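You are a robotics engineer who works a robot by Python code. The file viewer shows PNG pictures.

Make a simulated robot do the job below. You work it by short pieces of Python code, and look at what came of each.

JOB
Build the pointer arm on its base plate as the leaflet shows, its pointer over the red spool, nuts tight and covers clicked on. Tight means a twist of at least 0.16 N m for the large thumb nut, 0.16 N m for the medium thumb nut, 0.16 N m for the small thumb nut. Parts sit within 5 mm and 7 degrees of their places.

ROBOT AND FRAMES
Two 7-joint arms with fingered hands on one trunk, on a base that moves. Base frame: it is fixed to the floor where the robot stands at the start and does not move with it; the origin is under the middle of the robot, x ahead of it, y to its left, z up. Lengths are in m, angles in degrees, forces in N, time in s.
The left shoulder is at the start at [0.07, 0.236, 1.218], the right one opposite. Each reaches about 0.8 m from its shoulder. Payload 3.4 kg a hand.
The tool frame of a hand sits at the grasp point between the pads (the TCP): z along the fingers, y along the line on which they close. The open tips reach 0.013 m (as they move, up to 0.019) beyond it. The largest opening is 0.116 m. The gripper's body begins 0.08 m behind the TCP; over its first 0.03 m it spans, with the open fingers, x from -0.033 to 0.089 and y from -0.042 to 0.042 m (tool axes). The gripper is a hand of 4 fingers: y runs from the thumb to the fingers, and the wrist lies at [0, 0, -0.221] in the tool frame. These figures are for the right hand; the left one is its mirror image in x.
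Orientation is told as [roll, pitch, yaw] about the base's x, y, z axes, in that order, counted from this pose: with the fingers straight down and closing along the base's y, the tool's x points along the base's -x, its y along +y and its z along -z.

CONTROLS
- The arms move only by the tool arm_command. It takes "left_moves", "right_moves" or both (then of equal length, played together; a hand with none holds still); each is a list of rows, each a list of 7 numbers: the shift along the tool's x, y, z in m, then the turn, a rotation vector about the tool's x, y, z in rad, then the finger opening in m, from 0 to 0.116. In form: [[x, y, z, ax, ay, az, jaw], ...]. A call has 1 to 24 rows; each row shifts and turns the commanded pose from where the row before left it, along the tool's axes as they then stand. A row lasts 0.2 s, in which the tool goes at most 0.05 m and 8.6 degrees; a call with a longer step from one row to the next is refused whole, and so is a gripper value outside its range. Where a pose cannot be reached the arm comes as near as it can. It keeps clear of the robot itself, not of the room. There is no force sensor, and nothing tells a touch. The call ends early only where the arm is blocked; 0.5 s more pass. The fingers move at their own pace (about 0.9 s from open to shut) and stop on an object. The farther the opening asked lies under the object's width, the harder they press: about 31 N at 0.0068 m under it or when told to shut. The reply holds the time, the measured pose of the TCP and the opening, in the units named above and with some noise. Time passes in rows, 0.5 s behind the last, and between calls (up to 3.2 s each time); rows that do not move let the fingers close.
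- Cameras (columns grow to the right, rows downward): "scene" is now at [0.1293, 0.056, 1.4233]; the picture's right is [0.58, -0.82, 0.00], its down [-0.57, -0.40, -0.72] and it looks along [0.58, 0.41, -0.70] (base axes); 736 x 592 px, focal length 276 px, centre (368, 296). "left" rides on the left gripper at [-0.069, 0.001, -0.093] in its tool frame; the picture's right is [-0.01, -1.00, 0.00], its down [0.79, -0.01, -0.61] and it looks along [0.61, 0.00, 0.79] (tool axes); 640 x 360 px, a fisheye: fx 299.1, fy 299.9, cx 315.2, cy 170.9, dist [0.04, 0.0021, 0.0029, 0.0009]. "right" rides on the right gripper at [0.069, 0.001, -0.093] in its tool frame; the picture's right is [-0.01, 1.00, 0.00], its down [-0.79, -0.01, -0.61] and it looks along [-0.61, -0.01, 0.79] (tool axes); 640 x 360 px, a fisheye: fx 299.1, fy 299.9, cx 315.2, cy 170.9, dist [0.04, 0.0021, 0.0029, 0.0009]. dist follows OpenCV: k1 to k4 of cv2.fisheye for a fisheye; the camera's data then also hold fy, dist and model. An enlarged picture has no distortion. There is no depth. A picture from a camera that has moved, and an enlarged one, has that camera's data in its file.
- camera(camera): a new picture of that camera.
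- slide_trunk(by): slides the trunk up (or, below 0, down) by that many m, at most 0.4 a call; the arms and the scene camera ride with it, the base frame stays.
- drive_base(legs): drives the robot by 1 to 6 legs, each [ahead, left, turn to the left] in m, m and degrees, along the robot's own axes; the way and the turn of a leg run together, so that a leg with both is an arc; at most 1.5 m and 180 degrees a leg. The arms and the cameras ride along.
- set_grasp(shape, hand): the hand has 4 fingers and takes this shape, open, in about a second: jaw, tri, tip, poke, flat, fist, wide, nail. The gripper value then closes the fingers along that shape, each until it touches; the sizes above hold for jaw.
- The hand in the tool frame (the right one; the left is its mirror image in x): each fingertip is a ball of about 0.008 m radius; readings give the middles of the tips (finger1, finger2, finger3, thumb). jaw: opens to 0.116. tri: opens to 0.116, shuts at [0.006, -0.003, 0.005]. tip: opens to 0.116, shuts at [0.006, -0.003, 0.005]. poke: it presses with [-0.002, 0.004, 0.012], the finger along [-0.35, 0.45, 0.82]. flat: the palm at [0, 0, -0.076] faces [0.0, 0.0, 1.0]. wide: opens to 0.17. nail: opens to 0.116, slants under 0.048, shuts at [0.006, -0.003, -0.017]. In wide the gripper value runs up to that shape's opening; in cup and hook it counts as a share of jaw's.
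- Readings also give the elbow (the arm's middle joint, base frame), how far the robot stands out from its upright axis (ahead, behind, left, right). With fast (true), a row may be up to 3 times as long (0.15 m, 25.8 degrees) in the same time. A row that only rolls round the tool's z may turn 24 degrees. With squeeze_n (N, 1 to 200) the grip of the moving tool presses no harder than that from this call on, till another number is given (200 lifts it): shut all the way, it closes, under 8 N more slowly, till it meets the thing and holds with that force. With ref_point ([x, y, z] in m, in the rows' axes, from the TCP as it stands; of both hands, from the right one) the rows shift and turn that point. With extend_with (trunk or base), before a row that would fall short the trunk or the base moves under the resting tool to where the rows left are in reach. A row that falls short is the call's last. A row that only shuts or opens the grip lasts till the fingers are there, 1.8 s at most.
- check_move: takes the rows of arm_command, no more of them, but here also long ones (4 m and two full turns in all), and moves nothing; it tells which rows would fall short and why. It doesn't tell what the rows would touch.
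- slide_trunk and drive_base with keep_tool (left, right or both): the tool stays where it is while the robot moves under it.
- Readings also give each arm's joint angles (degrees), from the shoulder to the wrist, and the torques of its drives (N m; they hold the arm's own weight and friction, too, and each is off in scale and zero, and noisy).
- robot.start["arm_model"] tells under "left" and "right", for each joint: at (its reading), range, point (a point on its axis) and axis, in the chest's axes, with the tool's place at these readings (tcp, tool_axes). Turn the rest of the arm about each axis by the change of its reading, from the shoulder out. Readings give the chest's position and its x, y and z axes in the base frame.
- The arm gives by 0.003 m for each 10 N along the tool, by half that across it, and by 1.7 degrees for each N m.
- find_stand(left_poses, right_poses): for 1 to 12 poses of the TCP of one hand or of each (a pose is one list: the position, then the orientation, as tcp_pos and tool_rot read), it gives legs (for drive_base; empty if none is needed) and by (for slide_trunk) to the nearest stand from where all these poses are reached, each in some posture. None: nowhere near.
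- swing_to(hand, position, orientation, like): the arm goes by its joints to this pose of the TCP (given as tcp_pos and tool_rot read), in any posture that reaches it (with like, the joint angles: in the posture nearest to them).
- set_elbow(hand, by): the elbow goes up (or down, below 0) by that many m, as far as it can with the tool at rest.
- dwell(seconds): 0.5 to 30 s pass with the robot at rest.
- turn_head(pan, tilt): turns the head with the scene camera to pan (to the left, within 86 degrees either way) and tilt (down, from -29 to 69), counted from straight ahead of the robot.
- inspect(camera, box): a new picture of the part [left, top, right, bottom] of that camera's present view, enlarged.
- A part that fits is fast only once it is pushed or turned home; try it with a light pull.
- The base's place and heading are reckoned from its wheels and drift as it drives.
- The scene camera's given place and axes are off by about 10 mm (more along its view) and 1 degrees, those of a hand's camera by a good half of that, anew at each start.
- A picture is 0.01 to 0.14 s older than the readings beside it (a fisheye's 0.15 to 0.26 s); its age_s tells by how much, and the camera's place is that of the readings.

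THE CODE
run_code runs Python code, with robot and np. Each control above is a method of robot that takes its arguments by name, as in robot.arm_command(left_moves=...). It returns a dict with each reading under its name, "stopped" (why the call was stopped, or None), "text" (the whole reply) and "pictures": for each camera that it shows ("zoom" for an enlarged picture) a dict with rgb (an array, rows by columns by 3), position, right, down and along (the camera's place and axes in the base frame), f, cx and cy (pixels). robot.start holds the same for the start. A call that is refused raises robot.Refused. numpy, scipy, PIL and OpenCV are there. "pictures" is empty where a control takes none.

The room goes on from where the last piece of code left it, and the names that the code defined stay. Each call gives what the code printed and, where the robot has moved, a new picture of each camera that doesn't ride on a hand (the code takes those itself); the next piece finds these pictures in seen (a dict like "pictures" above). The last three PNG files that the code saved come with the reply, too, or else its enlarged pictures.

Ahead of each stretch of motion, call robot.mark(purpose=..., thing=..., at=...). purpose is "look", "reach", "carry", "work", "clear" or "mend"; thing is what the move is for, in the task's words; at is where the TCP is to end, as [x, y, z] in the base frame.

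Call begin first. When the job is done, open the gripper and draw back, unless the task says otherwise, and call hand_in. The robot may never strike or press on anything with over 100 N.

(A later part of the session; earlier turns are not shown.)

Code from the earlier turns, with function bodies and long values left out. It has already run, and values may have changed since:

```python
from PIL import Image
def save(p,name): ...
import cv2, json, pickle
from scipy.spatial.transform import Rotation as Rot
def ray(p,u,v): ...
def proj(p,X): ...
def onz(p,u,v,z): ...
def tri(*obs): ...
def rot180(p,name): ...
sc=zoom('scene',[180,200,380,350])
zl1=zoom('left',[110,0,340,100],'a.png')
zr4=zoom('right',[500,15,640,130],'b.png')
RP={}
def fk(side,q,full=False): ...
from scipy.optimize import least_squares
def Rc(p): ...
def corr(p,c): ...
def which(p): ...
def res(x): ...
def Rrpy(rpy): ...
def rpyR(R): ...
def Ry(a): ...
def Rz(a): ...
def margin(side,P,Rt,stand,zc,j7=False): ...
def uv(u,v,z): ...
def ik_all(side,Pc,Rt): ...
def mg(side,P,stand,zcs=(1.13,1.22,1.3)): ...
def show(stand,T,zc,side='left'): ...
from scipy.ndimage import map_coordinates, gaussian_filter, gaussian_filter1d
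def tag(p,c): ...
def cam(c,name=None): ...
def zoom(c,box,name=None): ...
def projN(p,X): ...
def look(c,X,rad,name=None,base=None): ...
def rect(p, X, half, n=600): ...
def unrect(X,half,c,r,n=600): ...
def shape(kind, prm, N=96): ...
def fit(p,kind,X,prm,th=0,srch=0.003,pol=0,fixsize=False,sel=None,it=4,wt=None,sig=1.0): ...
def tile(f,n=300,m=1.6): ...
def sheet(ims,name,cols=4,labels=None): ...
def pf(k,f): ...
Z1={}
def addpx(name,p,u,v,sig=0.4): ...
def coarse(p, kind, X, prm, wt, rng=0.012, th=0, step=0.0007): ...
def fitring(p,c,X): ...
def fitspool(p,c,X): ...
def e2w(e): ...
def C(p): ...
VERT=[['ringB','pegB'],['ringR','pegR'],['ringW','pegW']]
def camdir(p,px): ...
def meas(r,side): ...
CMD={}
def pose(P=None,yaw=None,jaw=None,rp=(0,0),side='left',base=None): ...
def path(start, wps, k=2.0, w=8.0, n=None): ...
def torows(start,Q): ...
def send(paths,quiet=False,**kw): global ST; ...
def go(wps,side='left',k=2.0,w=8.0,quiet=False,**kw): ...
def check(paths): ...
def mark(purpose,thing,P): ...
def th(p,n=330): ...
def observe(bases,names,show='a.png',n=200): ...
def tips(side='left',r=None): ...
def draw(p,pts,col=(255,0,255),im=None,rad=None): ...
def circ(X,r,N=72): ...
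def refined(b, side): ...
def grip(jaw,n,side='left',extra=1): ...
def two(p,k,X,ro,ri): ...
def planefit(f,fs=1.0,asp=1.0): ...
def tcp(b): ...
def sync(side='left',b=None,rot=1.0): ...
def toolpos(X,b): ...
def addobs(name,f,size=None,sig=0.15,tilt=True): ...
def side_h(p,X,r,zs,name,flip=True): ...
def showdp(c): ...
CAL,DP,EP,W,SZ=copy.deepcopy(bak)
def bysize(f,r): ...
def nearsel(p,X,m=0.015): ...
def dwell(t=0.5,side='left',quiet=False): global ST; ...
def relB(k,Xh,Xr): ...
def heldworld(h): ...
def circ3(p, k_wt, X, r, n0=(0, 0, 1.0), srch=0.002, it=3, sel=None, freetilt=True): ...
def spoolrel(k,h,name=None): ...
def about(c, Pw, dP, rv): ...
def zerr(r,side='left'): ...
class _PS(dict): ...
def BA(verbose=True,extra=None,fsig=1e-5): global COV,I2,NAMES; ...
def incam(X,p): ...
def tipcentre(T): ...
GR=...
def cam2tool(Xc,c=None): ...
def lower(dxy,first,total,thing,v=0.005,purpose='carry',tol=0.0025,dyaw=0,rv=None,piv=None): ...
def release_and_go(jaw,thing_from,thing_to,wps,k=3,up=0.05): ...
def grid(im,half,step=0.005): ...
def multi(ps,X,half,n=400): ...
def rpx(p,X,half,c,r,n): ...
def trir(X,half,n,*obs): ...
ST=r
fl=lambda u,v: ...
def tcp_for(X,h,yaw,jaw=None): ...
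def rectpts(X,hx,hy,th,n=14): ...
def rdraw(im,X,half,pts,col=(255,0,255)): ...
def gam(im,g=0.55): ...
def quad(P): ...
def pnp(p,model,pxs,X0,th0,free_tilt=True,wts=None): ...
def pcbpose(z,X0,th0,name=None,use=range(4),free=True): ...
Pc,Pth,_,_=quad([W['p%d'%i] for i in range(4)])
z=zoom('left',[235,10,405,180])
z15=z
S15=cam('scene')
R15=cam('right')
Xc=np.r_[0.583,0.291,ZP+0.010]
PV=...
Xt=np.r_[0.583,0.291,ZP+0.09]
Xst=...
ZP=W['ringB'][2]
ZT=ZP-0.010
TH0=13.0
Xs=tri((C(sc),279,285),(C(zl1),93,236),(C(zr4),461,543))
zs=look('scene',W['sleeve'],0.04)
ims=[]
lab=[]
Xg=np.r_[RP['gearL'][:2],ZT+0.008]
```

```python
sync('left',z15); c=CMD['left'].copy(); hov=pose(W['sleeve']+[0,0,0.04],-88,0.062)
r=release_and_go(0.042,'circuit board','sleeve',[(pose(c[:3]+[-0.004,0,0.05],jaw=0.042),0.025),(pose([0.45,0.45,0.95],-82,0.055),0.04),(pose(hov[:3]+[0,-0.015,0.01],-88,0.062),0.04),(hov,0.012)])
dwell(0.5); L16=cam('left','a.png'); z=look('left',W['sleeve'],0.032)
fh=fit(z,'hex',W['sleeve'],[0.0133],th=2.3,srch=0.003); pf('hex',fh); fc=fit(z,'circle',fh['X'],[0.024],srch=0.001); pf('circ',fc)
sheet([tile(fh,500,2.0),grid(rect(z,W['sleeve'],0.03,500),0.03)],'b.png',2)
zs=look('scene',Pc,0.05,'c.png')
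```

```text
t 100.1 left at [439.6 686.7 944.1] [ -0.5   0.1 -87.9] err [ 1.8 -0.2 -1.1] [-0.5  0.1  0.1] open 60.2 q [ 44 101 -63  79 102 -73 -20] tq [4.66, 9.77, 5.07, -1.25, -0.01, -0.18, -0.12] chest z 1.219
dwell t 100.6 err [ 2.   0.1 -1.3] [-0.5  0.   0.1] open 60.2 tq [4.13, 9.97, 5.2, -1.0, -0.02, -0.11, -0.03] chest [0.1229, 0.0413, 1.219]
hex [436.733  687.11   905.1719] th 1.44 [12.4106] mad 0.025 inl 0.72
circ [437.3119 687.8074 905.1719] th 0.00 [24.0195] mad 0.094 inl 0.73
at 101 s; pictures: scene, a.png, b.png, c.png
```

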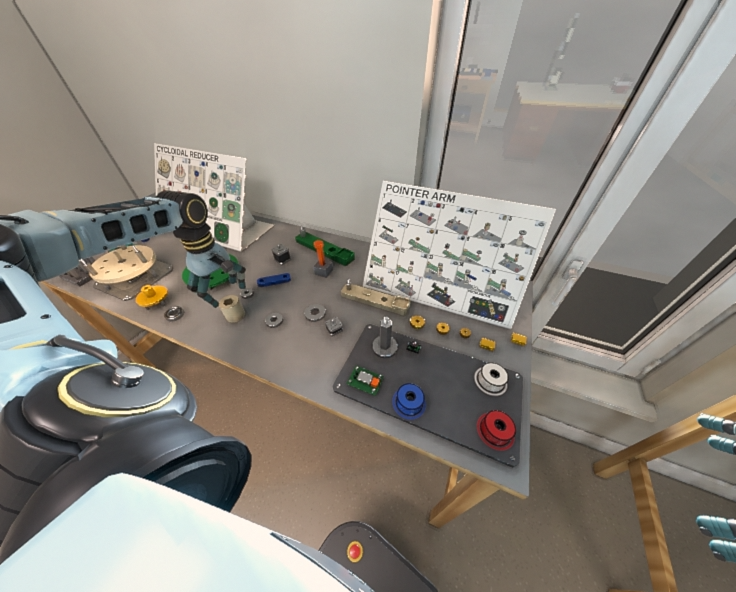

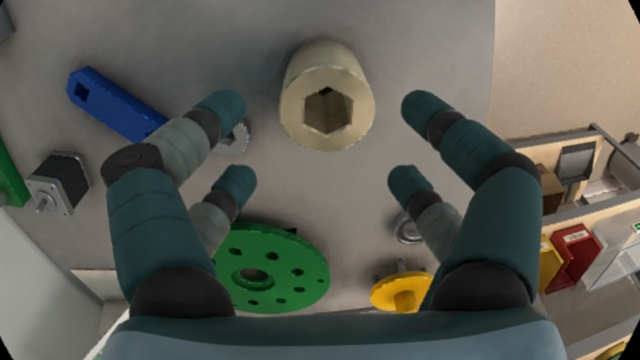

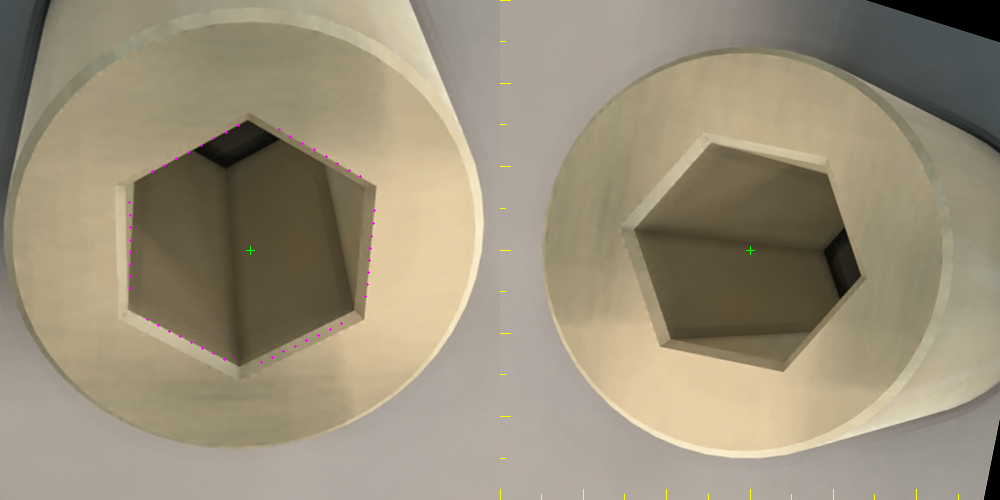

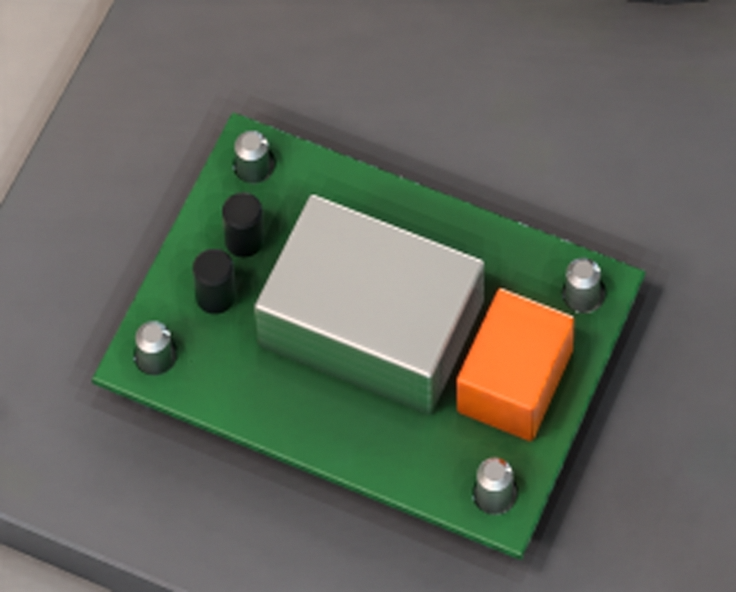

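```python
def m_circle(r,z,c=(0,0),N=72,vis=None):
    t=(np.arange(N)+.5)*2*np.pi/N; n=np.c_[np.cos(t),np.sin(t),0*t]
    return dict(P=n*r+[c[0],c[1],z],T=np.c_[-np.sin(t),np.cos(t),0*t],N=n,vis=vis)
def m_poly(pts,z,step=0.0012,vis=None,trim=0.0008,closed=True):
    P=[];T=[];N=[]; pts=np.array(pts,float)
    for a,b in zip(pts,np.roll(pts,-1,0)) if closed else zip(pts[:-1],pts[1:]):
        L=np.linalg.norm(b-a); t=(b-a)/L
        if L<2.5*trim: continue
        for s in np.linspace(trim,L-trim,max(2,int(L/step))): P.append(np.r_[a+t*s,z]); T.append(np.r_[t,0]); N.append([t[1],-t[0],0])
    return dict(P=np.array(P),T=np.array(T),N=np.array(N),vis=vis)
def m_hex(a,z,c=(0,0),th=0,**k):
    t=np.radians(30+60*np.arange(6)+th); return m_poly(np.c_[np.cos(t),np.sin(t)]*a/np.cos(np.pi/6)+c,z,**k)
def m_rect(hx,hy,z,c=(0,0),ch=0,**k):
    p=[(hx,-hy),(hx,hy),(-hx,hy),(-hx,-hy)] if not ch else [(hx,-hy+ch),(hx,hy-ch),(hx-ch,hy),(-hx+ch,hy),(-hx,hy-ch),(-hx,-hy+ch),(-hx+ch,-hy),(hx-ch,-hy)]
    return m_poly(np.array(p)+c,z,**k)
def m_line(a,b,step=0.0015):
    a=np.array(a,float);b=np.array(b,float);L=np.linalg.norm(b-a);s=np.linspace(0.05,0.95,max(2,int(L/step)))[:,None]
    return dict(P=a+(b-a)*s,T=np.tile((b-a)/L,(len(s),1)),N=np.zeros((len(s),3)),vis=None)
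def Rp(x): return Rot.from_euler('zxy',[x[3],x[4],x[5]],degrees=True).as_matrix()  # yaw first, then world tilts
def mpts(model,x,q):
    R=Rp(x); P=[];T=[]
    for e in model:
        p=e['P']@R.T+x[:3]; ok=np.ones(len(p),bool)
        if e['vis']:
            v=q['position']-p; v/=np.linalg.norm(v,axis=1)[:,None]; d=((e['N']@R.T)*v).sum(1)
            ok={'out':d>0.03,'in':d<-0.03,'outch':d+v@R[:,2]>0.15,'inch':-d+v@R[:,2]>0.3}[e['vis']]
        P.append(e['P'][ok]); T.append(e['T'][ok])
    return np.vstack(P),np.vstack(T)
def fingermask(p,st=None):
    # True where the picture shows finger colours (teal)
    im=cv2.GaussianBlur(p['rgb'],(0,0),1.5).astype(float); r,g,b=im[...,0],im[...,1],im[...,2]
    m=(g>r*1.35+4)&(b>r*1.35+4)&(np.abs(g-b)<0.25*g)
    return cv2.dilate(m.astype(np.uint8),np.ones((9,9),np.uint8))>0
def track(views,model,x0,free=(0,1,2,3),rng=0.003,arng=3,srch=(6,4,2.5,2,2),zr=0.0,prior=None,cap=12):
    views=views if isinstance(views,list) else [views]; x=np.array(list(x0)+[0,0])[:6].astype(float); D=[]
    for p in views:
        im=gam(p['rgb'],0.7).astype(np.float32); g1=gaussian_filter(im,(1.0,1.0,0)); g2=gaussian_filter(im,(1.8,1.8,0))
        D.append(dict(q=C(p),im=g1,gx=np.gradient(g2,axis=1),gy=np.gradient(g2,axis=0),mask=fingermask(p)))
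    def pr(d,x,P,T):
        R=Rp(x); w=P@R.T+x[:3]; a=projN(d['q'],w); t=projN(d['q'],w+1e-4*T@R.T)-a; t/=np.linalg.norm(t,axis=1)[:,None]; return a,np.c_[-t[:,1],t[:,0]]
    def inside(d,a):
        H,W_=d['mask'].shape; ok=(a[:,0]>7)&(a[:,0]<W_-8)&(a[:,1]>7)&(a[:,1]<H-8); i=np.clip(a.round().astype(int),0,[W_-1,H-1]); return ok&~d['mask'][i[:,1],i[:,0]],i
    if rng>0:
        PT=[mpts(model,x,d['q']) for d in D]
        def score(y):
            s=0
            for d,(P,T) in zip(D,PT):
                a,n=pr(d,y,P,T); ok,i=inside(d,a); g=np.linalg.norm(d['gx'][i[:,1],i[:,0]]*n[:,:1]+d['gy'][i[:,1],i[:,0]]*n[:,1:],axis=1); s+=np.sqrt(np.minimum(g,cap))[ok].sum()
            return s
        for st_,R_,A_,Z_ in ((max(rng/8,0.0003),rng,arng,zr),(0.00015,0.00046,arng/3,zr/3)):
            best=(-1,None); g=np.arange(-R_,R_+1e-9,st_); vd=x[:3]-D[0]['q']['position']; vd/=abs(vd[2])
            for dz in (np.linspace(-Z_,Z_,5) if Z_ else [0]):
              for da in (np.linspace(-A_,A_,5) if A_ and 3 in free else [0]):
                for dx in g:
                    for dy in g:
                        y=x+np.r_[np.array([dx,dy,0])+vd*dz,da,0,0]; s=score(y)
                        if s>best[0]: best=(s,y)
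            x=best[1]
    free=list(free); xs=np.array([1e-3]*3+[1.]*3); xin=np.array(list(x0)+[0,0])[:6].astype(float)
    for S in srch:
        M=[]
        for d in D:
            P,T=mpts(model,x,d['q']); a,n=pr(d,x,P,T); ok,_=inside(d,a); s=np.arange(-S-1,S+1.01,0.5); Sx=a[:,None]+n[:,None]*s[None,:,None]
            val=np.stack([map_coordinates(d['im'][...,c],[Sx[...,1].ravel(),Sx[...,0].ravel()],order=1,mode='nearest') for c in range(3)],-1).reshape(len(a),len(s),3)
            g=np.linalg.norm(np.gradient(val,0.5,axis=1),axis=-1); pk=np.zeros_like(g); lm=(g[:,1:-1]>=g[:,:-2])&(g[:,1:-1]>g[:,2:]); pk[:,1:-1]=np.where(lm,np.sqrt(np.minimum(g[:,1:-1],cap))*np.exp(-0.5*(s[1:-1]/(0.7*S))**2),0)
            j=np.clip(pk.argmax(1),1,len(s)-2); ar=np.arange(len(a)); A,B,Cc=g[ar,j-1],g[ar,j],g[ar,j+1]; off=s[j]+0.5*np.clip(0.5*(A-Cc)/np.minimum(A-2*B+Cc,-1e-9),-1,1)
            ok&=(pk[ar,j]>0)&(B>1.5); M.append((d,P[ok],(a+n*off[:,None])[ok],n[ok],np.minimum(B[ok]/5,1),len(P)))
        def rs(v):
            y=x.copy(); y[free]=v*xs[free]; R=Rp(y)
            r=[((projN(d['q'],P@R.T+y[:3])-e)*n).sum(1)*w for d,P,e,n,w,_ in M]
            if prior is not None: r.append(((y-xin)/np.array(prior))[free])
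            return np.concatenate(r)
        so=least_squares(rs,x[free]/xs[free],loss='cauchy',f_scale=max(S/5,0.5)); x[free]=so.x*xs[free]
    mad=float(np.median(np.abs(so.fun))); used=sum(len(m[1]) for m in M)/sum(m[5] for m in M)
    return x,mad,used
def overlay(p,model,x,n=None,flip=False,g=0.75,crop=None):
    q=C(p); P,T=mpts(model,x,q); a=projN(q,P@Rp(x).T+x[:3]); im=gam(p['rgb'],g)
    if crop:
        lo=a.min(0); hi=a.max(0); c=(lo+hi)/2; h=(hi-lo).max()/2*crop; n=n or 600; s=n/(2*h); im=cv2.warpAffine(im,np.array([[s,0,n/2-s*c[0]],[0,s,n/2-s*c[1]]]),(n,n),flags=cv2.INTER_CUBIC); a=(a-c)*s+n/2
    for e in a: cv2.circle(im,tuple(np.round(e).astype(int)),1,(255,0,255),-1)
    return im[::-1,::-1] if flip else im
def px_(k,x,*r): print(k,np.round(x[:3]*1000,2),'yaw %.2f'%x[3],'tilt',np.round(x[4:],2),*[round(v,2) for v in r])
def sleeve_model(h=0.055,a=0.01335): return [m_circle(0.024,0),m_circle(0.025,-0.001,vis='outch'),m_hex(a,0),m_hex(a-0.0009,-0.0009,vis='inch')]
MS=sleeve_model()
x,mad,us=track(z,MS,np.r_[fc['X'],1.5],rng=0.001,arng=0); px_('L16',x,mad,us)
x2,mad,us=track(Z1['sleeve','L8'],MS,x,rng=0.002,arng=0); px_('L8',x2,mad,us)
x3,mad,us=track([Z1['sleeve','L8'],Z1['sleeve','scene']],MS,x2,rng=0.001,arng=0); px_('L8+S1',x3,mad,us)
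sheet([overlay(z,MS+[m_circle(0.025,-0.054,vis='out')],x,crop=1.1),overlay(Z1['sleeve','L8'],MS,x2,crop=1.1)],'a.png',2)
zo=look('right',W['sleeve']-[0,0,0.025],0.04); Image.fromarray(overlay(zo,[m_circle(0.024,0),m_circle(0.025,-0.055,vis='out')],x,crop=1.3,flip=True)).save('b.png')
```

```text
L16 [437.37 688.01 904.33] yaw 3.95 tilt [0. 0.] 0.29 0.81
L8 [438.43 687.67 904.88] yaw 3.39 tilt [0. 0.] 0.36 0.86
L8+S1 [438.1  687.63 905.13] yaw -0.94 tilt [0. 0.] 0.46 0.85
at 101 s; pictures: a.png, b.png
```

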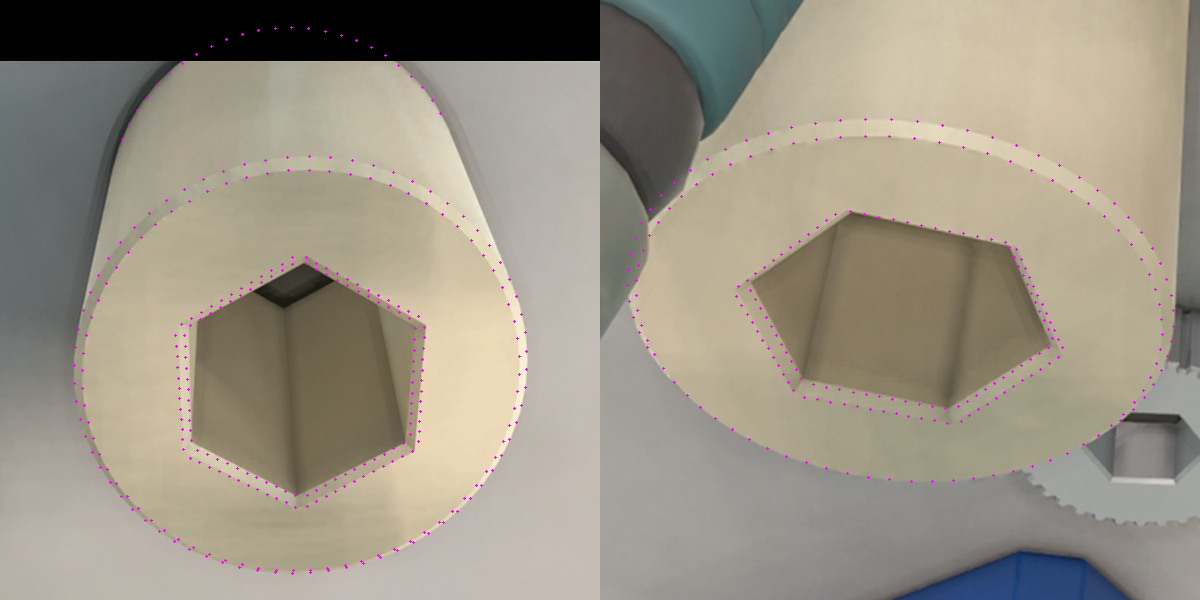

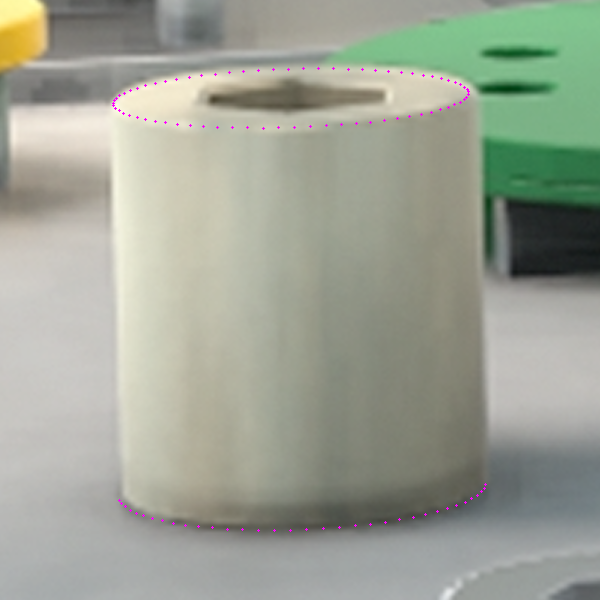

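```python
def sleeve_model(a=0.01315): return [m_circle(0.024,0),m_circle(0.025,-0.001,vis='outch'),m_hex(a,0),m_hex(a-0.0008,-0.0008,vis='in')]
MS=sleeve_model(); x[3]=1.8
x,mad,us=track(z,MS,x,rng=0,srch=(3,2,2)); px_('L16',x,mad,us); xs0=x
sync('left',z); yaw=x[3]-TH0-77
tgt=pose(x[:3]+[0,0,-0.010],yaw); mark('reach','sleeve',tgt)
go([(tgt,0.02)],k=2)
r=grip(0.0,15); print(r['left_fingertips'],tipcentre(r['left_fingertips'])*1000)
z=look('left',x[:3],0.03); x,mad,us=track(z,MS,x,rng=0.003,arng=2,zr=0.001); px_('held',x,mad,us); hS=toolpos(x[:3],z); dth=x[3]-tcp(z)[5]; print(hS*1000,dth)
Image.fromarray(overlay(z,MS,x,crop=1.3)).save('a.png')
```

```text
L16 [437.37 687.99 904.4 ] yaw 1.27 tilt [0. 0.] 0.27 0.96
t 102.1 left at [435.7 686.8 895.7] [ -0.1   0.2 -89. ] err [-1.7 -1.2  1.3] [-0.1   0.2  -0.27] open 60.5 q [ 41  99 -68  77 103 -66 -22] tq [4.02, 11.35, 4.85, -1.12, 0.03, -0.03, -0.05] chest z 1.219
t 103.8 left at [435.9 686.8 895.5] [  0.3  -0.3 -88.9] err [-1.5 -1.2  1.1] [ 0.3  -0.3  -0.17] open 32.3 q [ 41  99 -68  77 104 -65 -22] tq [4.26, 11.0, 5.07, -1.37, -0.01, -0.05, -0.08] chest z 1.219
[[-0.0193, 0.0237, 0.0038], [0.0194, 0.0244, 0.0045], [0.0193, -0.0231, 0.004], [-0.0186, -0.0218, 0.0038]] [ 0.8033  0.9594 30.1324]
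held [436.15 688.71 905.33] yaw 2.26 tilt [0. 0.] 0.44 0.9
[ 0.7906  0.3893 -9.736 ] 91.17069817349494
at 104 s; pictures: scene, a.png
```

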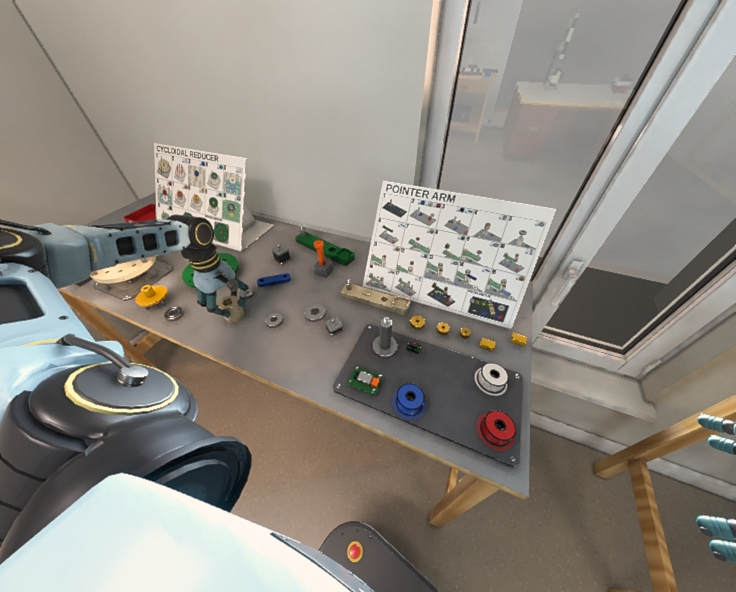

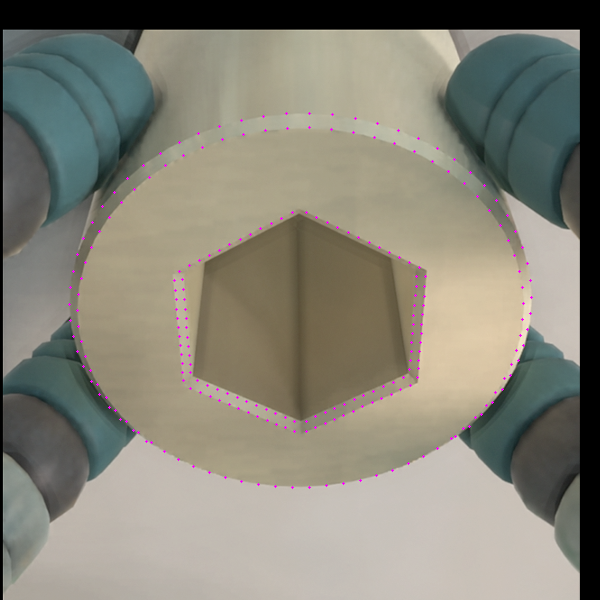

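```python
GR.append((incam(x[:3],z),tipcentre(ST['left_fingertips'])[:2]))
sync('left',z); c=CMD['left'].copy(); ZH0=W['stud0'][2]-0.015
hov=tcp_for(np.r_[W['stud0'][:2],ZH0+0.007+0.055],hS,TH0-dth); mark('carry','sleeve',hov)
r=go([(pose(c[:3]+[0,0,0.04]),0.025),(pose([0.55,0.39,hov[2]+0.025],hov[5]),0.04),(pose(hov[:3]+[0,0,0.025],hov[5]),0.025),(hov,0.008)],k=2.5); dwell(0.5)
L17=cam('left','c.png'); R17=cam('right'); S17=cam('scene'); m=tcp(L17); Xh=m[:3]+Rrpy(m[3:6])@hS
z=look('left',Xh,0.03); x,mad,us=track(z,MS,np.r_[Xh,m[5]+dth],free=range(6),rng=0.0015,arng=2); px_('held',x,mad,us); print(toolpos(x[:3],z)*1000,x[3]-m[5])
zo=look('right',Xh-[0,0,0.045],0.06); zs=look('scene',Xh-[0,0,0.05],0.06)
MP=[m_circle(0.029,0),m_hex(0.012,0,th=TH0,vis='out')]
zc=zoom('left',[250,10,390,130])
sheet([overlay(z,MS,x,crop=1.3),overlay(zc,MP,np.r_[W['collar'],0,0,0])],'a.png',2)
sheet([overlay(zo,[m_circle(0.024,0),m_circle(0.025,-0.054,vis='out')],x,flip=True),zs['rgb']],'b.png',2)
```

```text
t 109.3 left at [ 585.4  291.3 1006.7] [  0.    0.4 -78.3] err [ 0.3 -1.  -0.2] [ 0.    0.4  -0.13] open 31.6 q [  65   54  -59  106   79 -104   58] tq [11.19, 2.5, 5.87, 1.55, 0.05, -0.1, 0.0] chest z 1.2209
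dwell t 109.8 err [ 0.1 -1.4  0.3] [ 0.    0.4  -0.13] open 31.6 tq [11.05, 2.01, 5.69, 1.11, -0.01, -0.02, -0.09] chest [0.1248, 0.0394, 1.2209]
held [ 585.83  291.22 1016.89] yaw 13.26 tilt [0.54 0.44] 0.4 0.85
[ 0.4714  0.3346 -9.9743] 91.54961873558526
at 110 s; pictures: scene, c.png, a.png, b.png
```

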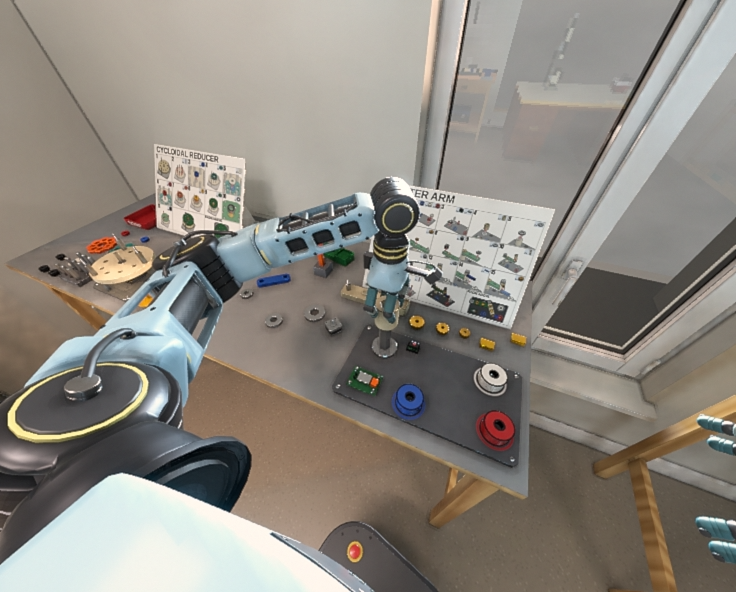

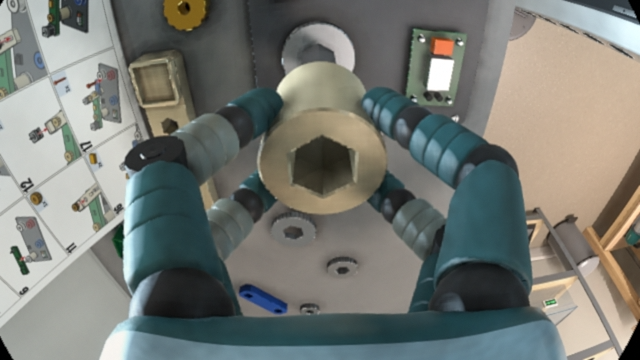

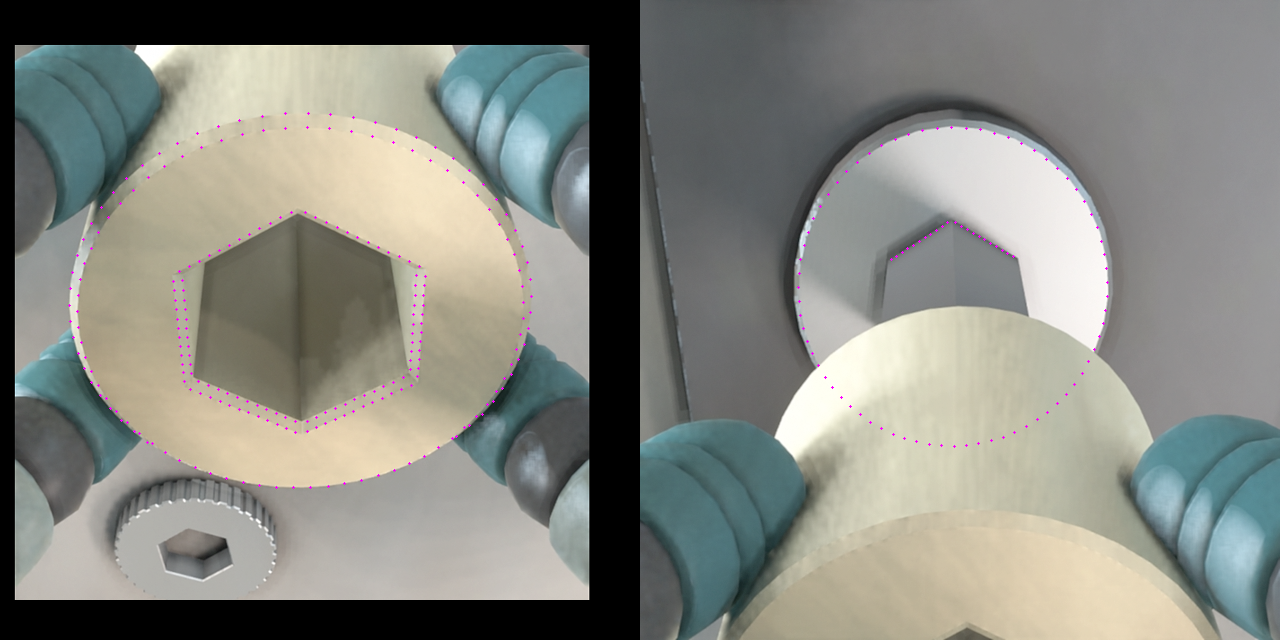

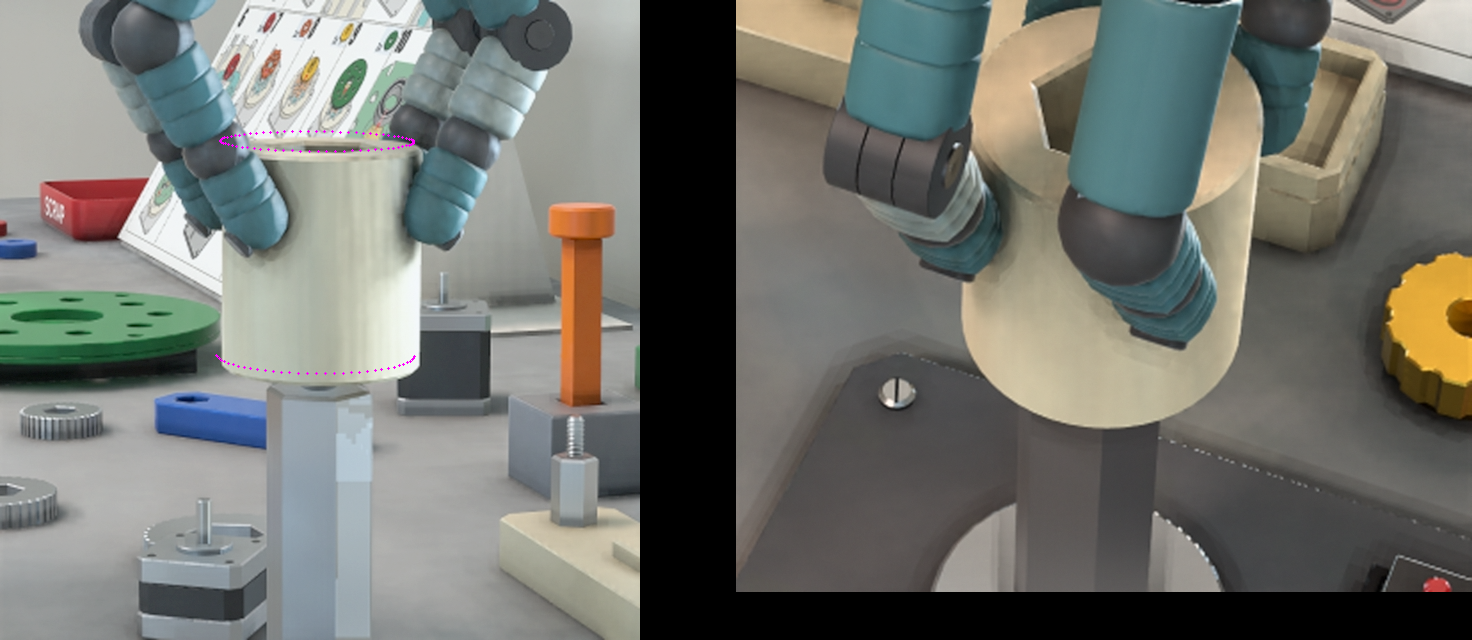

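```python
def register(p,model,X,yaw=0,rng=0.002,free=(0,1,2),zsig=0.0008,quiet=False):
    # shift this picture's camera so that a fixed model sits at its known place
    x0=np.r_[X,yaw,0,0]; x,mad,us=track(p,model,x0,free=free,rng=rng,arng=0,prior=[0.002,0.002,zsig*0.3,1,1,1])
    d=x0[:3]-x[:3]; R=e2w(EP[p['ep']])[0]@Rc(p); DP[p['pid']]=DP.get(p['pid'],np.zeros(6))+np.r_[R.T@d,0,0,0]
    if not quiet: print('registered',p['cam'],np.round(d*1000,2),'mad %.2f used %.2f'%(mad,us))
    return d
MP=[m_circle(0.029,0),m_circle(0.030,-0.001,vis='outch'),m_hex(0.012,0,th=TH0,vis='out')]
def meas_sleeve():
    zc=zoom('left',[250,10,390,130]); register(zc,MP,W['collar']); m=tcp(zc); Xh=m[:3]+Rrpy(m[3:6])@hS
    z=look('left',Xh,0.03); x,mad,us=track(z,MS,np.r_[Xh,m[5]+dth],free=range(6),rng=0.001,arng=2); px_('held',x,mad,us)
    b=x[:3]+Rp(x)@[0,0,-0.055]; d=np.r_[W['stud0'][:2],ZH0]-b; print('to go',d*1000); return d,x,z
d,x,z=meas_sleeve()
c=CMD['left'].copy(); q=c.copy(); q[:3]+=[d[0]-0.0001,d[1]+0.0002,-0.003]; q[5]-=0.2; mark('carry','sleeve',q)
go([(q,0.003)],k=1); dwell(0.5)
d,x,z=meas_sleeve()
zo=look('right',np.r_[W['stud0'][:2],ZH0],0.04); zs=look('scene',np.r_[W['stud0'][:2],ZH0],0.04)
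sheet([zo['rgb'][::-1,::-1],zs['rgb']],'b.png',2)
```

```text
registered left [0.09 0.12 0.16] mad 0.20 used 0.70
held [ 585.91  291.34 1017.05] yaw 13.27 tilt [0.54 0.4 ] 0.38 0.82
to go [-0.1948  1.2654 -7.3824]
t 110.9 left at [ 585.4  290.3 1004.5] [  0.    0.4 -78.3] err [ 0.6 -3.4  0.6] [0.   0.4  0.07] open 31.6 q [  65   55  -59  106   79 -104   58] tq [10.66, 3.19, 5.57, 1.0, -0.01, -0.05, -0.05] chest z 1.2209
dwell t 111.4 err [ 0.6 -3.3  0.6] [0.   0.4  0.07] open 31.6 tq [11.19, 2.6, 5.57, 1.34, 0.01, -0.05, -0.04] chest [0.1248, 0.0394, 1.2209]
registered left [0.5  0.56 1.9 ] mad 0.23 used 0.69
held [ 585.46  292.1  1014.36] yaw 13.54 tilt [0.45 0.53] 0.39 0.83
to go [ 0.3864  0.589  -4.6912]
at 111 s; pictures: scene, b.png
```

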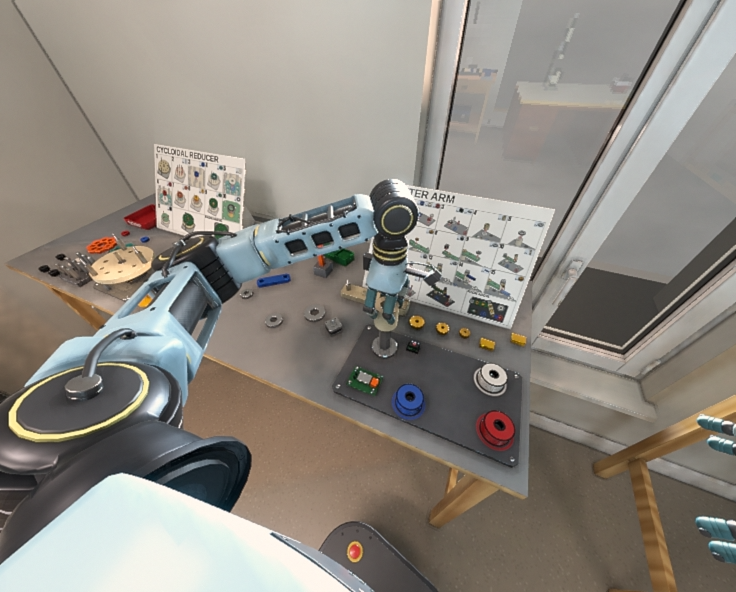

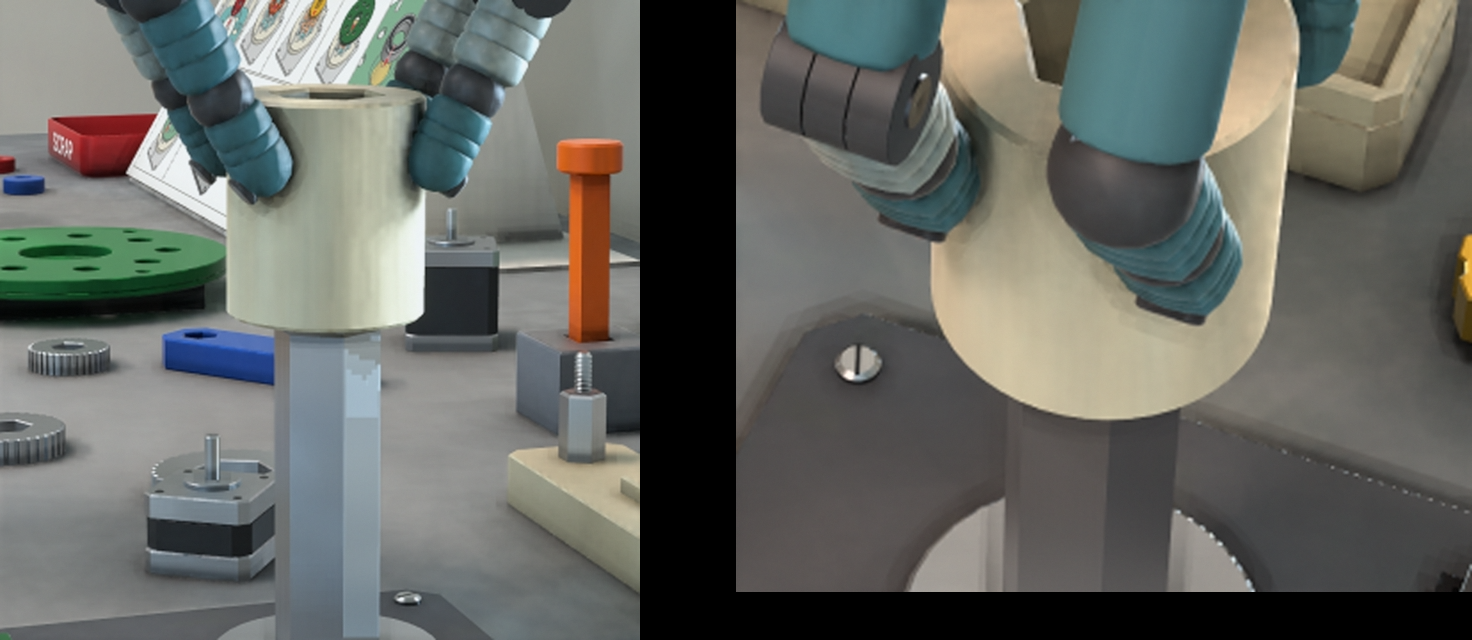

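```python
ok=lower(np.array([0.00045,0.0008]),0.0105,0.0105,'sleeve',v=0.003,tol=0.0028)
if ok:
    e0=zerr(ST); c=CMD['left'].copy(); q=c.copy(); q[2]-=0.038; mark('carry','sleeve',c[:3]-[0,0,0.0785])
    r=go([(q,0.012)],k=2)
    if zerr(r)-e0<0.003:
        q2=q.copy(); q2[2]-=0.0405; r=go([(q2,0.012)],k=2.5); print(zerr(r)-e0)
dwell(0.5)
zo=look('right',W['collar']+[0,0,0.03],0.06); Image.fromarray(zo['rgb'][::-1,::-1]).save('b.png'); cam('left','a.png')
```

```text
t 113.0 left at [584.8 292.5 992.7] [  0.1   0.4 -78.3] err [-0.5 -2.  -0.7] [0.1  0.4  0.07] open 31.9 q [  64   55  -59  106   78 -103   58] tq [10.47, 2.45, 5.54, 1.23, 0.14, -0.23, -0.04] chest z 1.2208
t 114.9 left at [586.1 291.1 955.2] [  0.    0.4 -78.3] err [ 0.8 -3.4 -0.2] [0.   0.4  0.07] open 32.2 q [ 60  55 -61 106  74 -98  57] tq [10.08, 3.01, 5.76, 1.83, 0.18, -0.06, -0.02] chest z 1.2209
t 116.7 left at [585.2 293.5 914.5] [ -0.1   0.2 -78.4] err [-0.1 -1.  -0.4] [-0.1   0.2  -0.03] open 32.2 q [ 58  55 -65 104  72 -92  56] tq [10.18, 4.29, 5.06, 0.86, -0.33, -0.6, -0.08] chest z 1.2184
0.00029999999999996696
dwell t 117.2 err [-0.1 -1.  -0.4] [-0.1   0.2  -0.03] open 32.2 tq [10.05, 4.48, 4.92, 0.92, -0.34, -0.61, -0.07] chest [0.1228, 0.0399, 1.2184]
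at 117 s; pictures: scene, b.png, a.png
```

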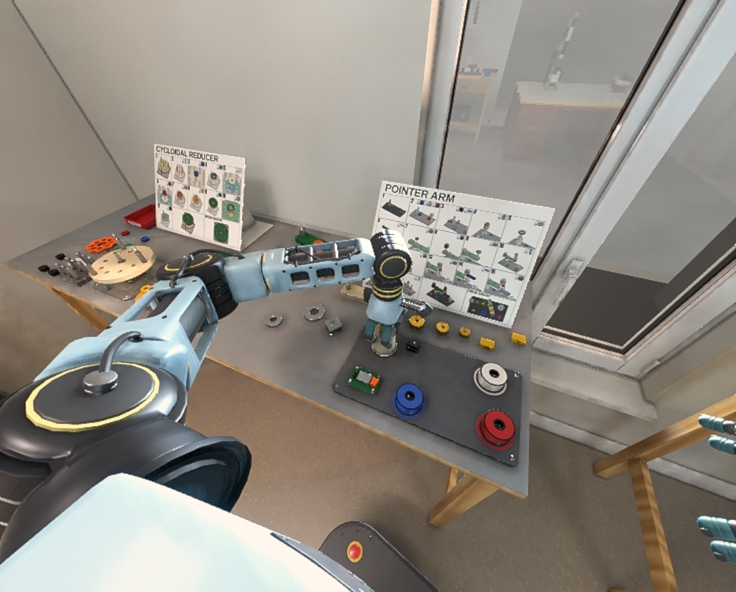

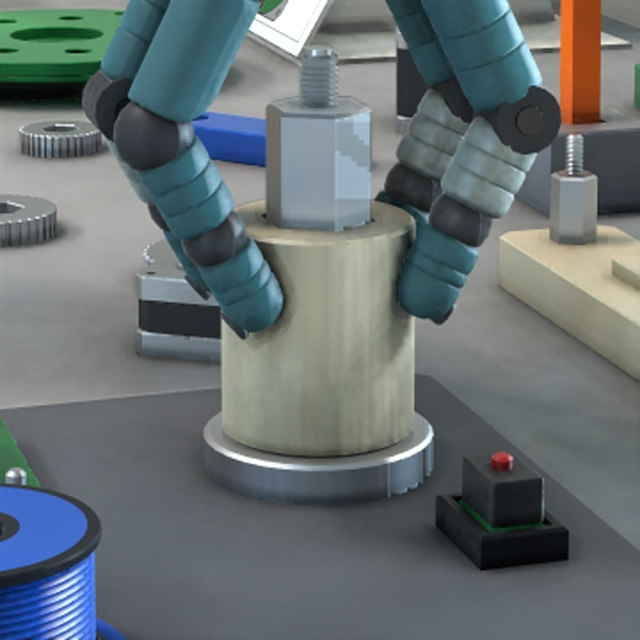

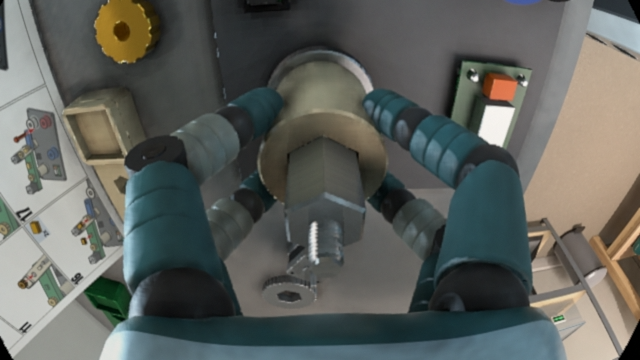

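```python
Z1['nutL','L18']=look('left',RP['nutL'],0.025); Z1['beigeHex','L17']=None
Xg=unrect(np.r_[RP['gearL'][:2],ZT+0.008],0.035,165,178,350); Xg[2]=ZT+0.010
sync('left'); c=CMD['left'].copy(); hov=pose(Xg+[0,0,0.04],-70,0.066)
r=release_and_go(0.058,'sleeve','large gear',[(pose(c[:3]+[0,0,0.082],jaw=0.058),0.03),(pose([0.578,0.40,0.995],-74,0.066),0.04),(pose(hov[:3]+[0,-0.005,0.03],-70,0.066),0.035),(hov,0.012)])
dwell(0.5); L19=cam('left','a.png'); z=look('left',Xg,0.036); zo=look('right',Xg,0.04)
sheet([z['rgb'],grid(rect(z,Xg,0.035,640),0.035)],'b.png',2); Image.fromarray(zo['rgb'][::-1,::-1]).save('c.png')
```

```text
t 122.2 left at [570.6 515.9 897.9] [ -0.2  -0.2 -69.9] err [-1.   0.9 -1.4] [-0.2 -0.2  0.1] open 63.7 q [ 49  76 -58  87  81 -81  29] tq [8.37, 6.91, 5.86, 0.82, 0.03, -0.03, -0.08] chest z 1.2186
dwell t 122.7 err [-0.8  0.7 -1.2] [-0.2 -0.2  0.1] open 63.7 tq [8.87, 6.6, 5.79, 0.81, -0.06, -0.09, -0.02] chest [0.1244, 0.0408, 1.2186]
at 123 s; pictures: scene, a.png, b.png, c.png
```

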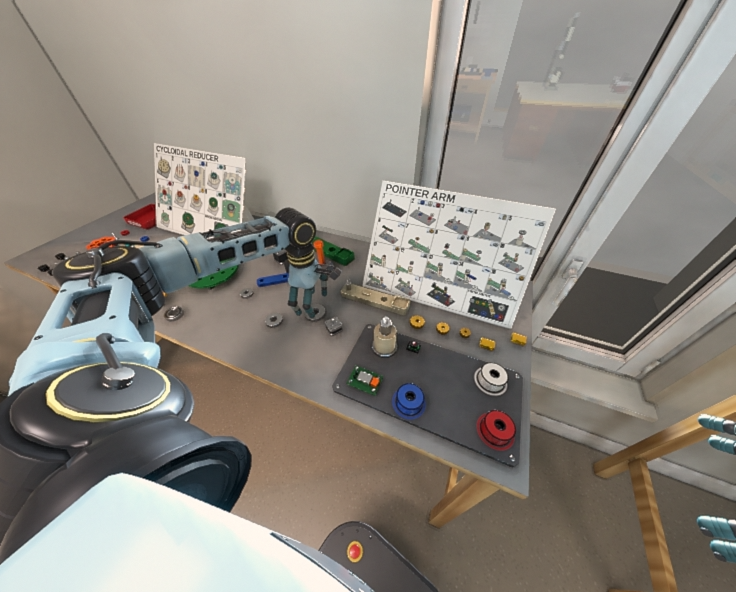

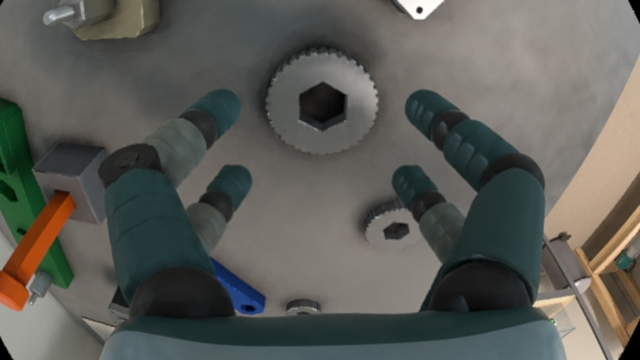

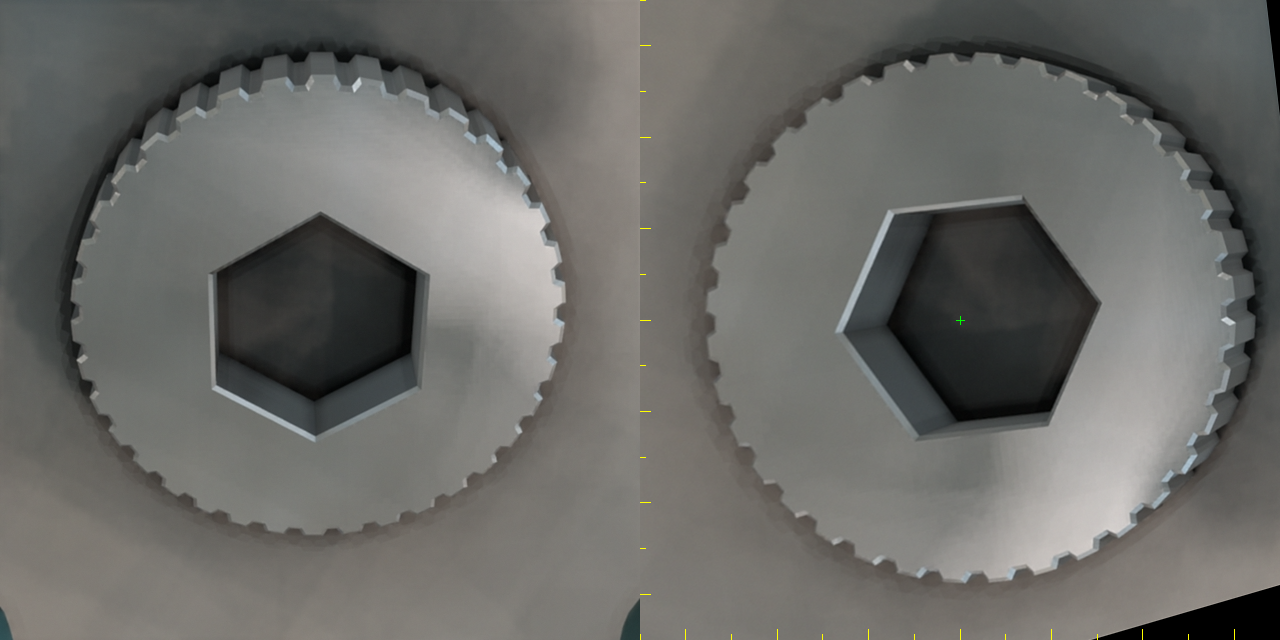

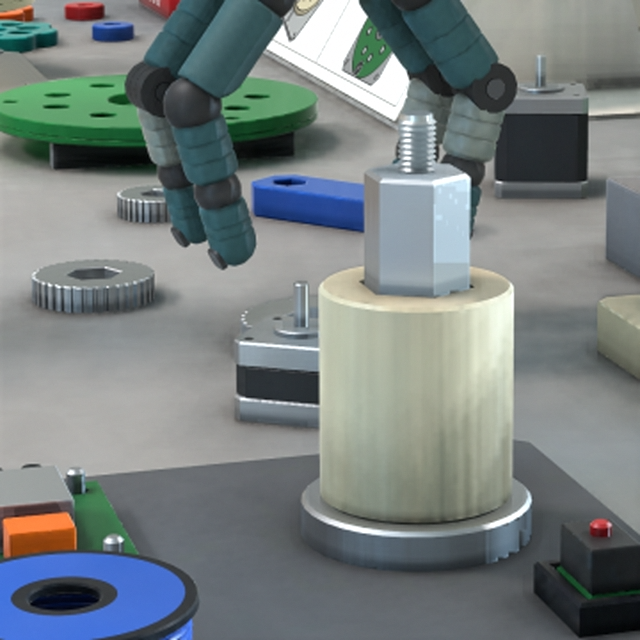

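```python
def gear_model(a,R,ch=0.0005): return [m_hex(a,0),m_hex(a-ch,-ch,vis='in'),m_circle(R,0,N=120)]
MG=gear_model(0.01267,0.029); x0=np.r_[unrect(Xg,0.035,969-640,317,640),19.3]
for nm,vs in (('L19',[z]),('S1+R1',[Z1['gearL','scene'],Z1['gearL','right']]),('L10',[Z1['gearL','L10']]),('L10+R1',[Z1['gearL','L10'],Z1['gearL','right']])):
    x,mad,us=track(vs,MG,x0,rng=0.0015,arng=1,zr=0.0015); px_(nm,x,mad,us,(x[2]-ZT)*1000)
    if nm=='L19': xg=x
ims=[overlay(z,MG+[m_hex(0.01217,-0.0095,vis='in'),m_circle(0.029,-0.010,vis='out')],xg,crop=1.15)]
XgM=np.r_[RP['gearM'][:2],ZT+0.01]; zm=look('right',XgM,0.03); xm=np.r_[XgM,0,0,0]
ims.append(cv2.resize(zm['rgb'][::-1,::-1][220:420,220:420],(600,600),interpolation=cv2.INTER_CUBIC)); sheet(ims,'a.png',2); print(zm['f']*3/((XgM-C(zm)['position'])@C(zm)['along'])/1000)
```

```text
L19 [572.21 513.8  860.16] yaw 19.65 tilt [0. 0.] 0.26 0.84 10.88
S1+R1 [571.25 514.18 858.16] yaw 15.28 tilt [0. 0.] 0.76 0.81 8.88
L10 [573.56 516.05 857.17] yaw 19.68 tilt [0. 0.] 0.58 0.91 7.89
L10+R1 [571.03 513.7  859.23] yaw 19.72 tilt [0. 0.] 0.74 0.88 9.95
7.961257521802456
at 123 s; pictures: a.png
```

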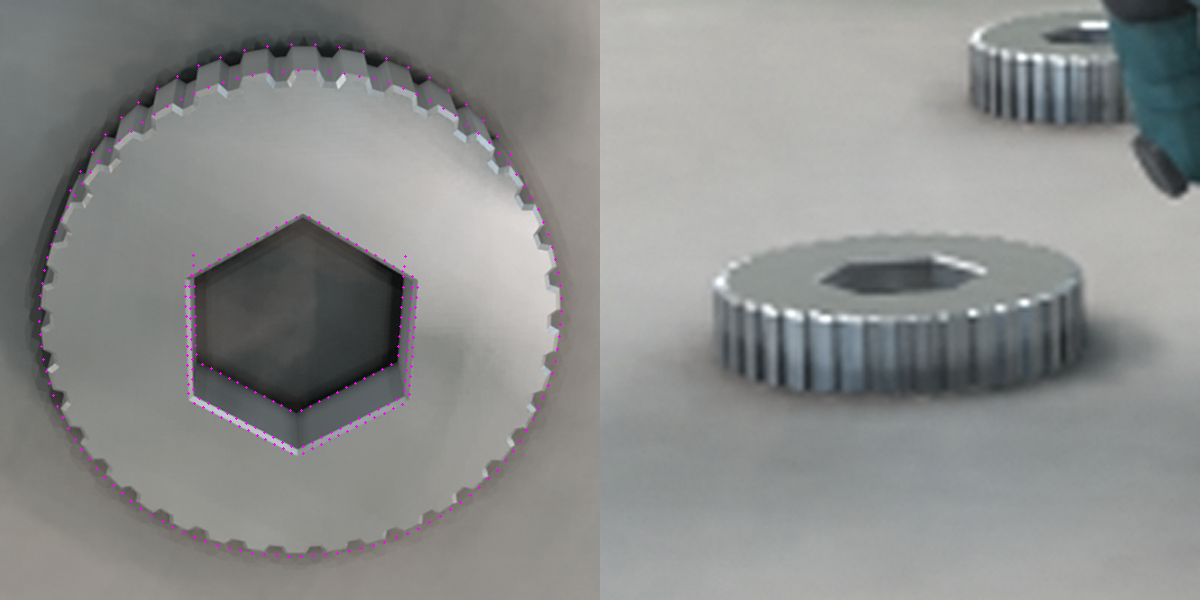

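```python
sync('left',z); tgt=pose(xg[:3]+[0,0,0.0043],xg[3]-90); mark('reach','large gear',tgt)
go([(pose(tgt[:3]+[0,0,0.008],tgt[5]),0.02),(tgt,0.005)],k=2); dwell(0.5)
z=look('left',xg[:3],0.036); x,mad,us=track(z,MG,xg,rng=0.003,arng=1,zr=0.0015); px_('gear',x,mad,us); h=toolpos(x[:3],z); print(h*1000,ST['left_fingertips'])
Image.fromarray(overlay(z,MG,x)).save('a.png')
```

```text
t 124.1 left at [569.3 514.  864.8] [  0.2   0.1 -70.5] err [-2.9  0.2  0.3] [ 0.2   0.1  -0.15] open 63.7 q [ 48  74 -63  85  80 -76  29] tq [8.37, 6.78, 5.55, 0.8, -0.09, 0.01, -0.05] chest z 1.2191
dwell t 124.6 err [-2.5  0.   0.1] [ 0.2   0.1  -0.15] open 63.7 tq [8.86, 7.01, 5.44, 0.92, 0.02, -0.02, -0.05] chest [0.1245, 0.0408, 1.219]
gear [570.49 514.85 858.19] yaw 19.60 tilt [0. 0.] 0.6 0.91
[0.8057 0.9812 5.7706] [[-0.0195, 0.0409, 0.0053], [0.0189, 0.0398, 0.0042], [0.0186, -0.0401, 0.0038], [-0.0188, -0.0397, 0.0039]]
at 125 s; pictures: scene, a.png
```

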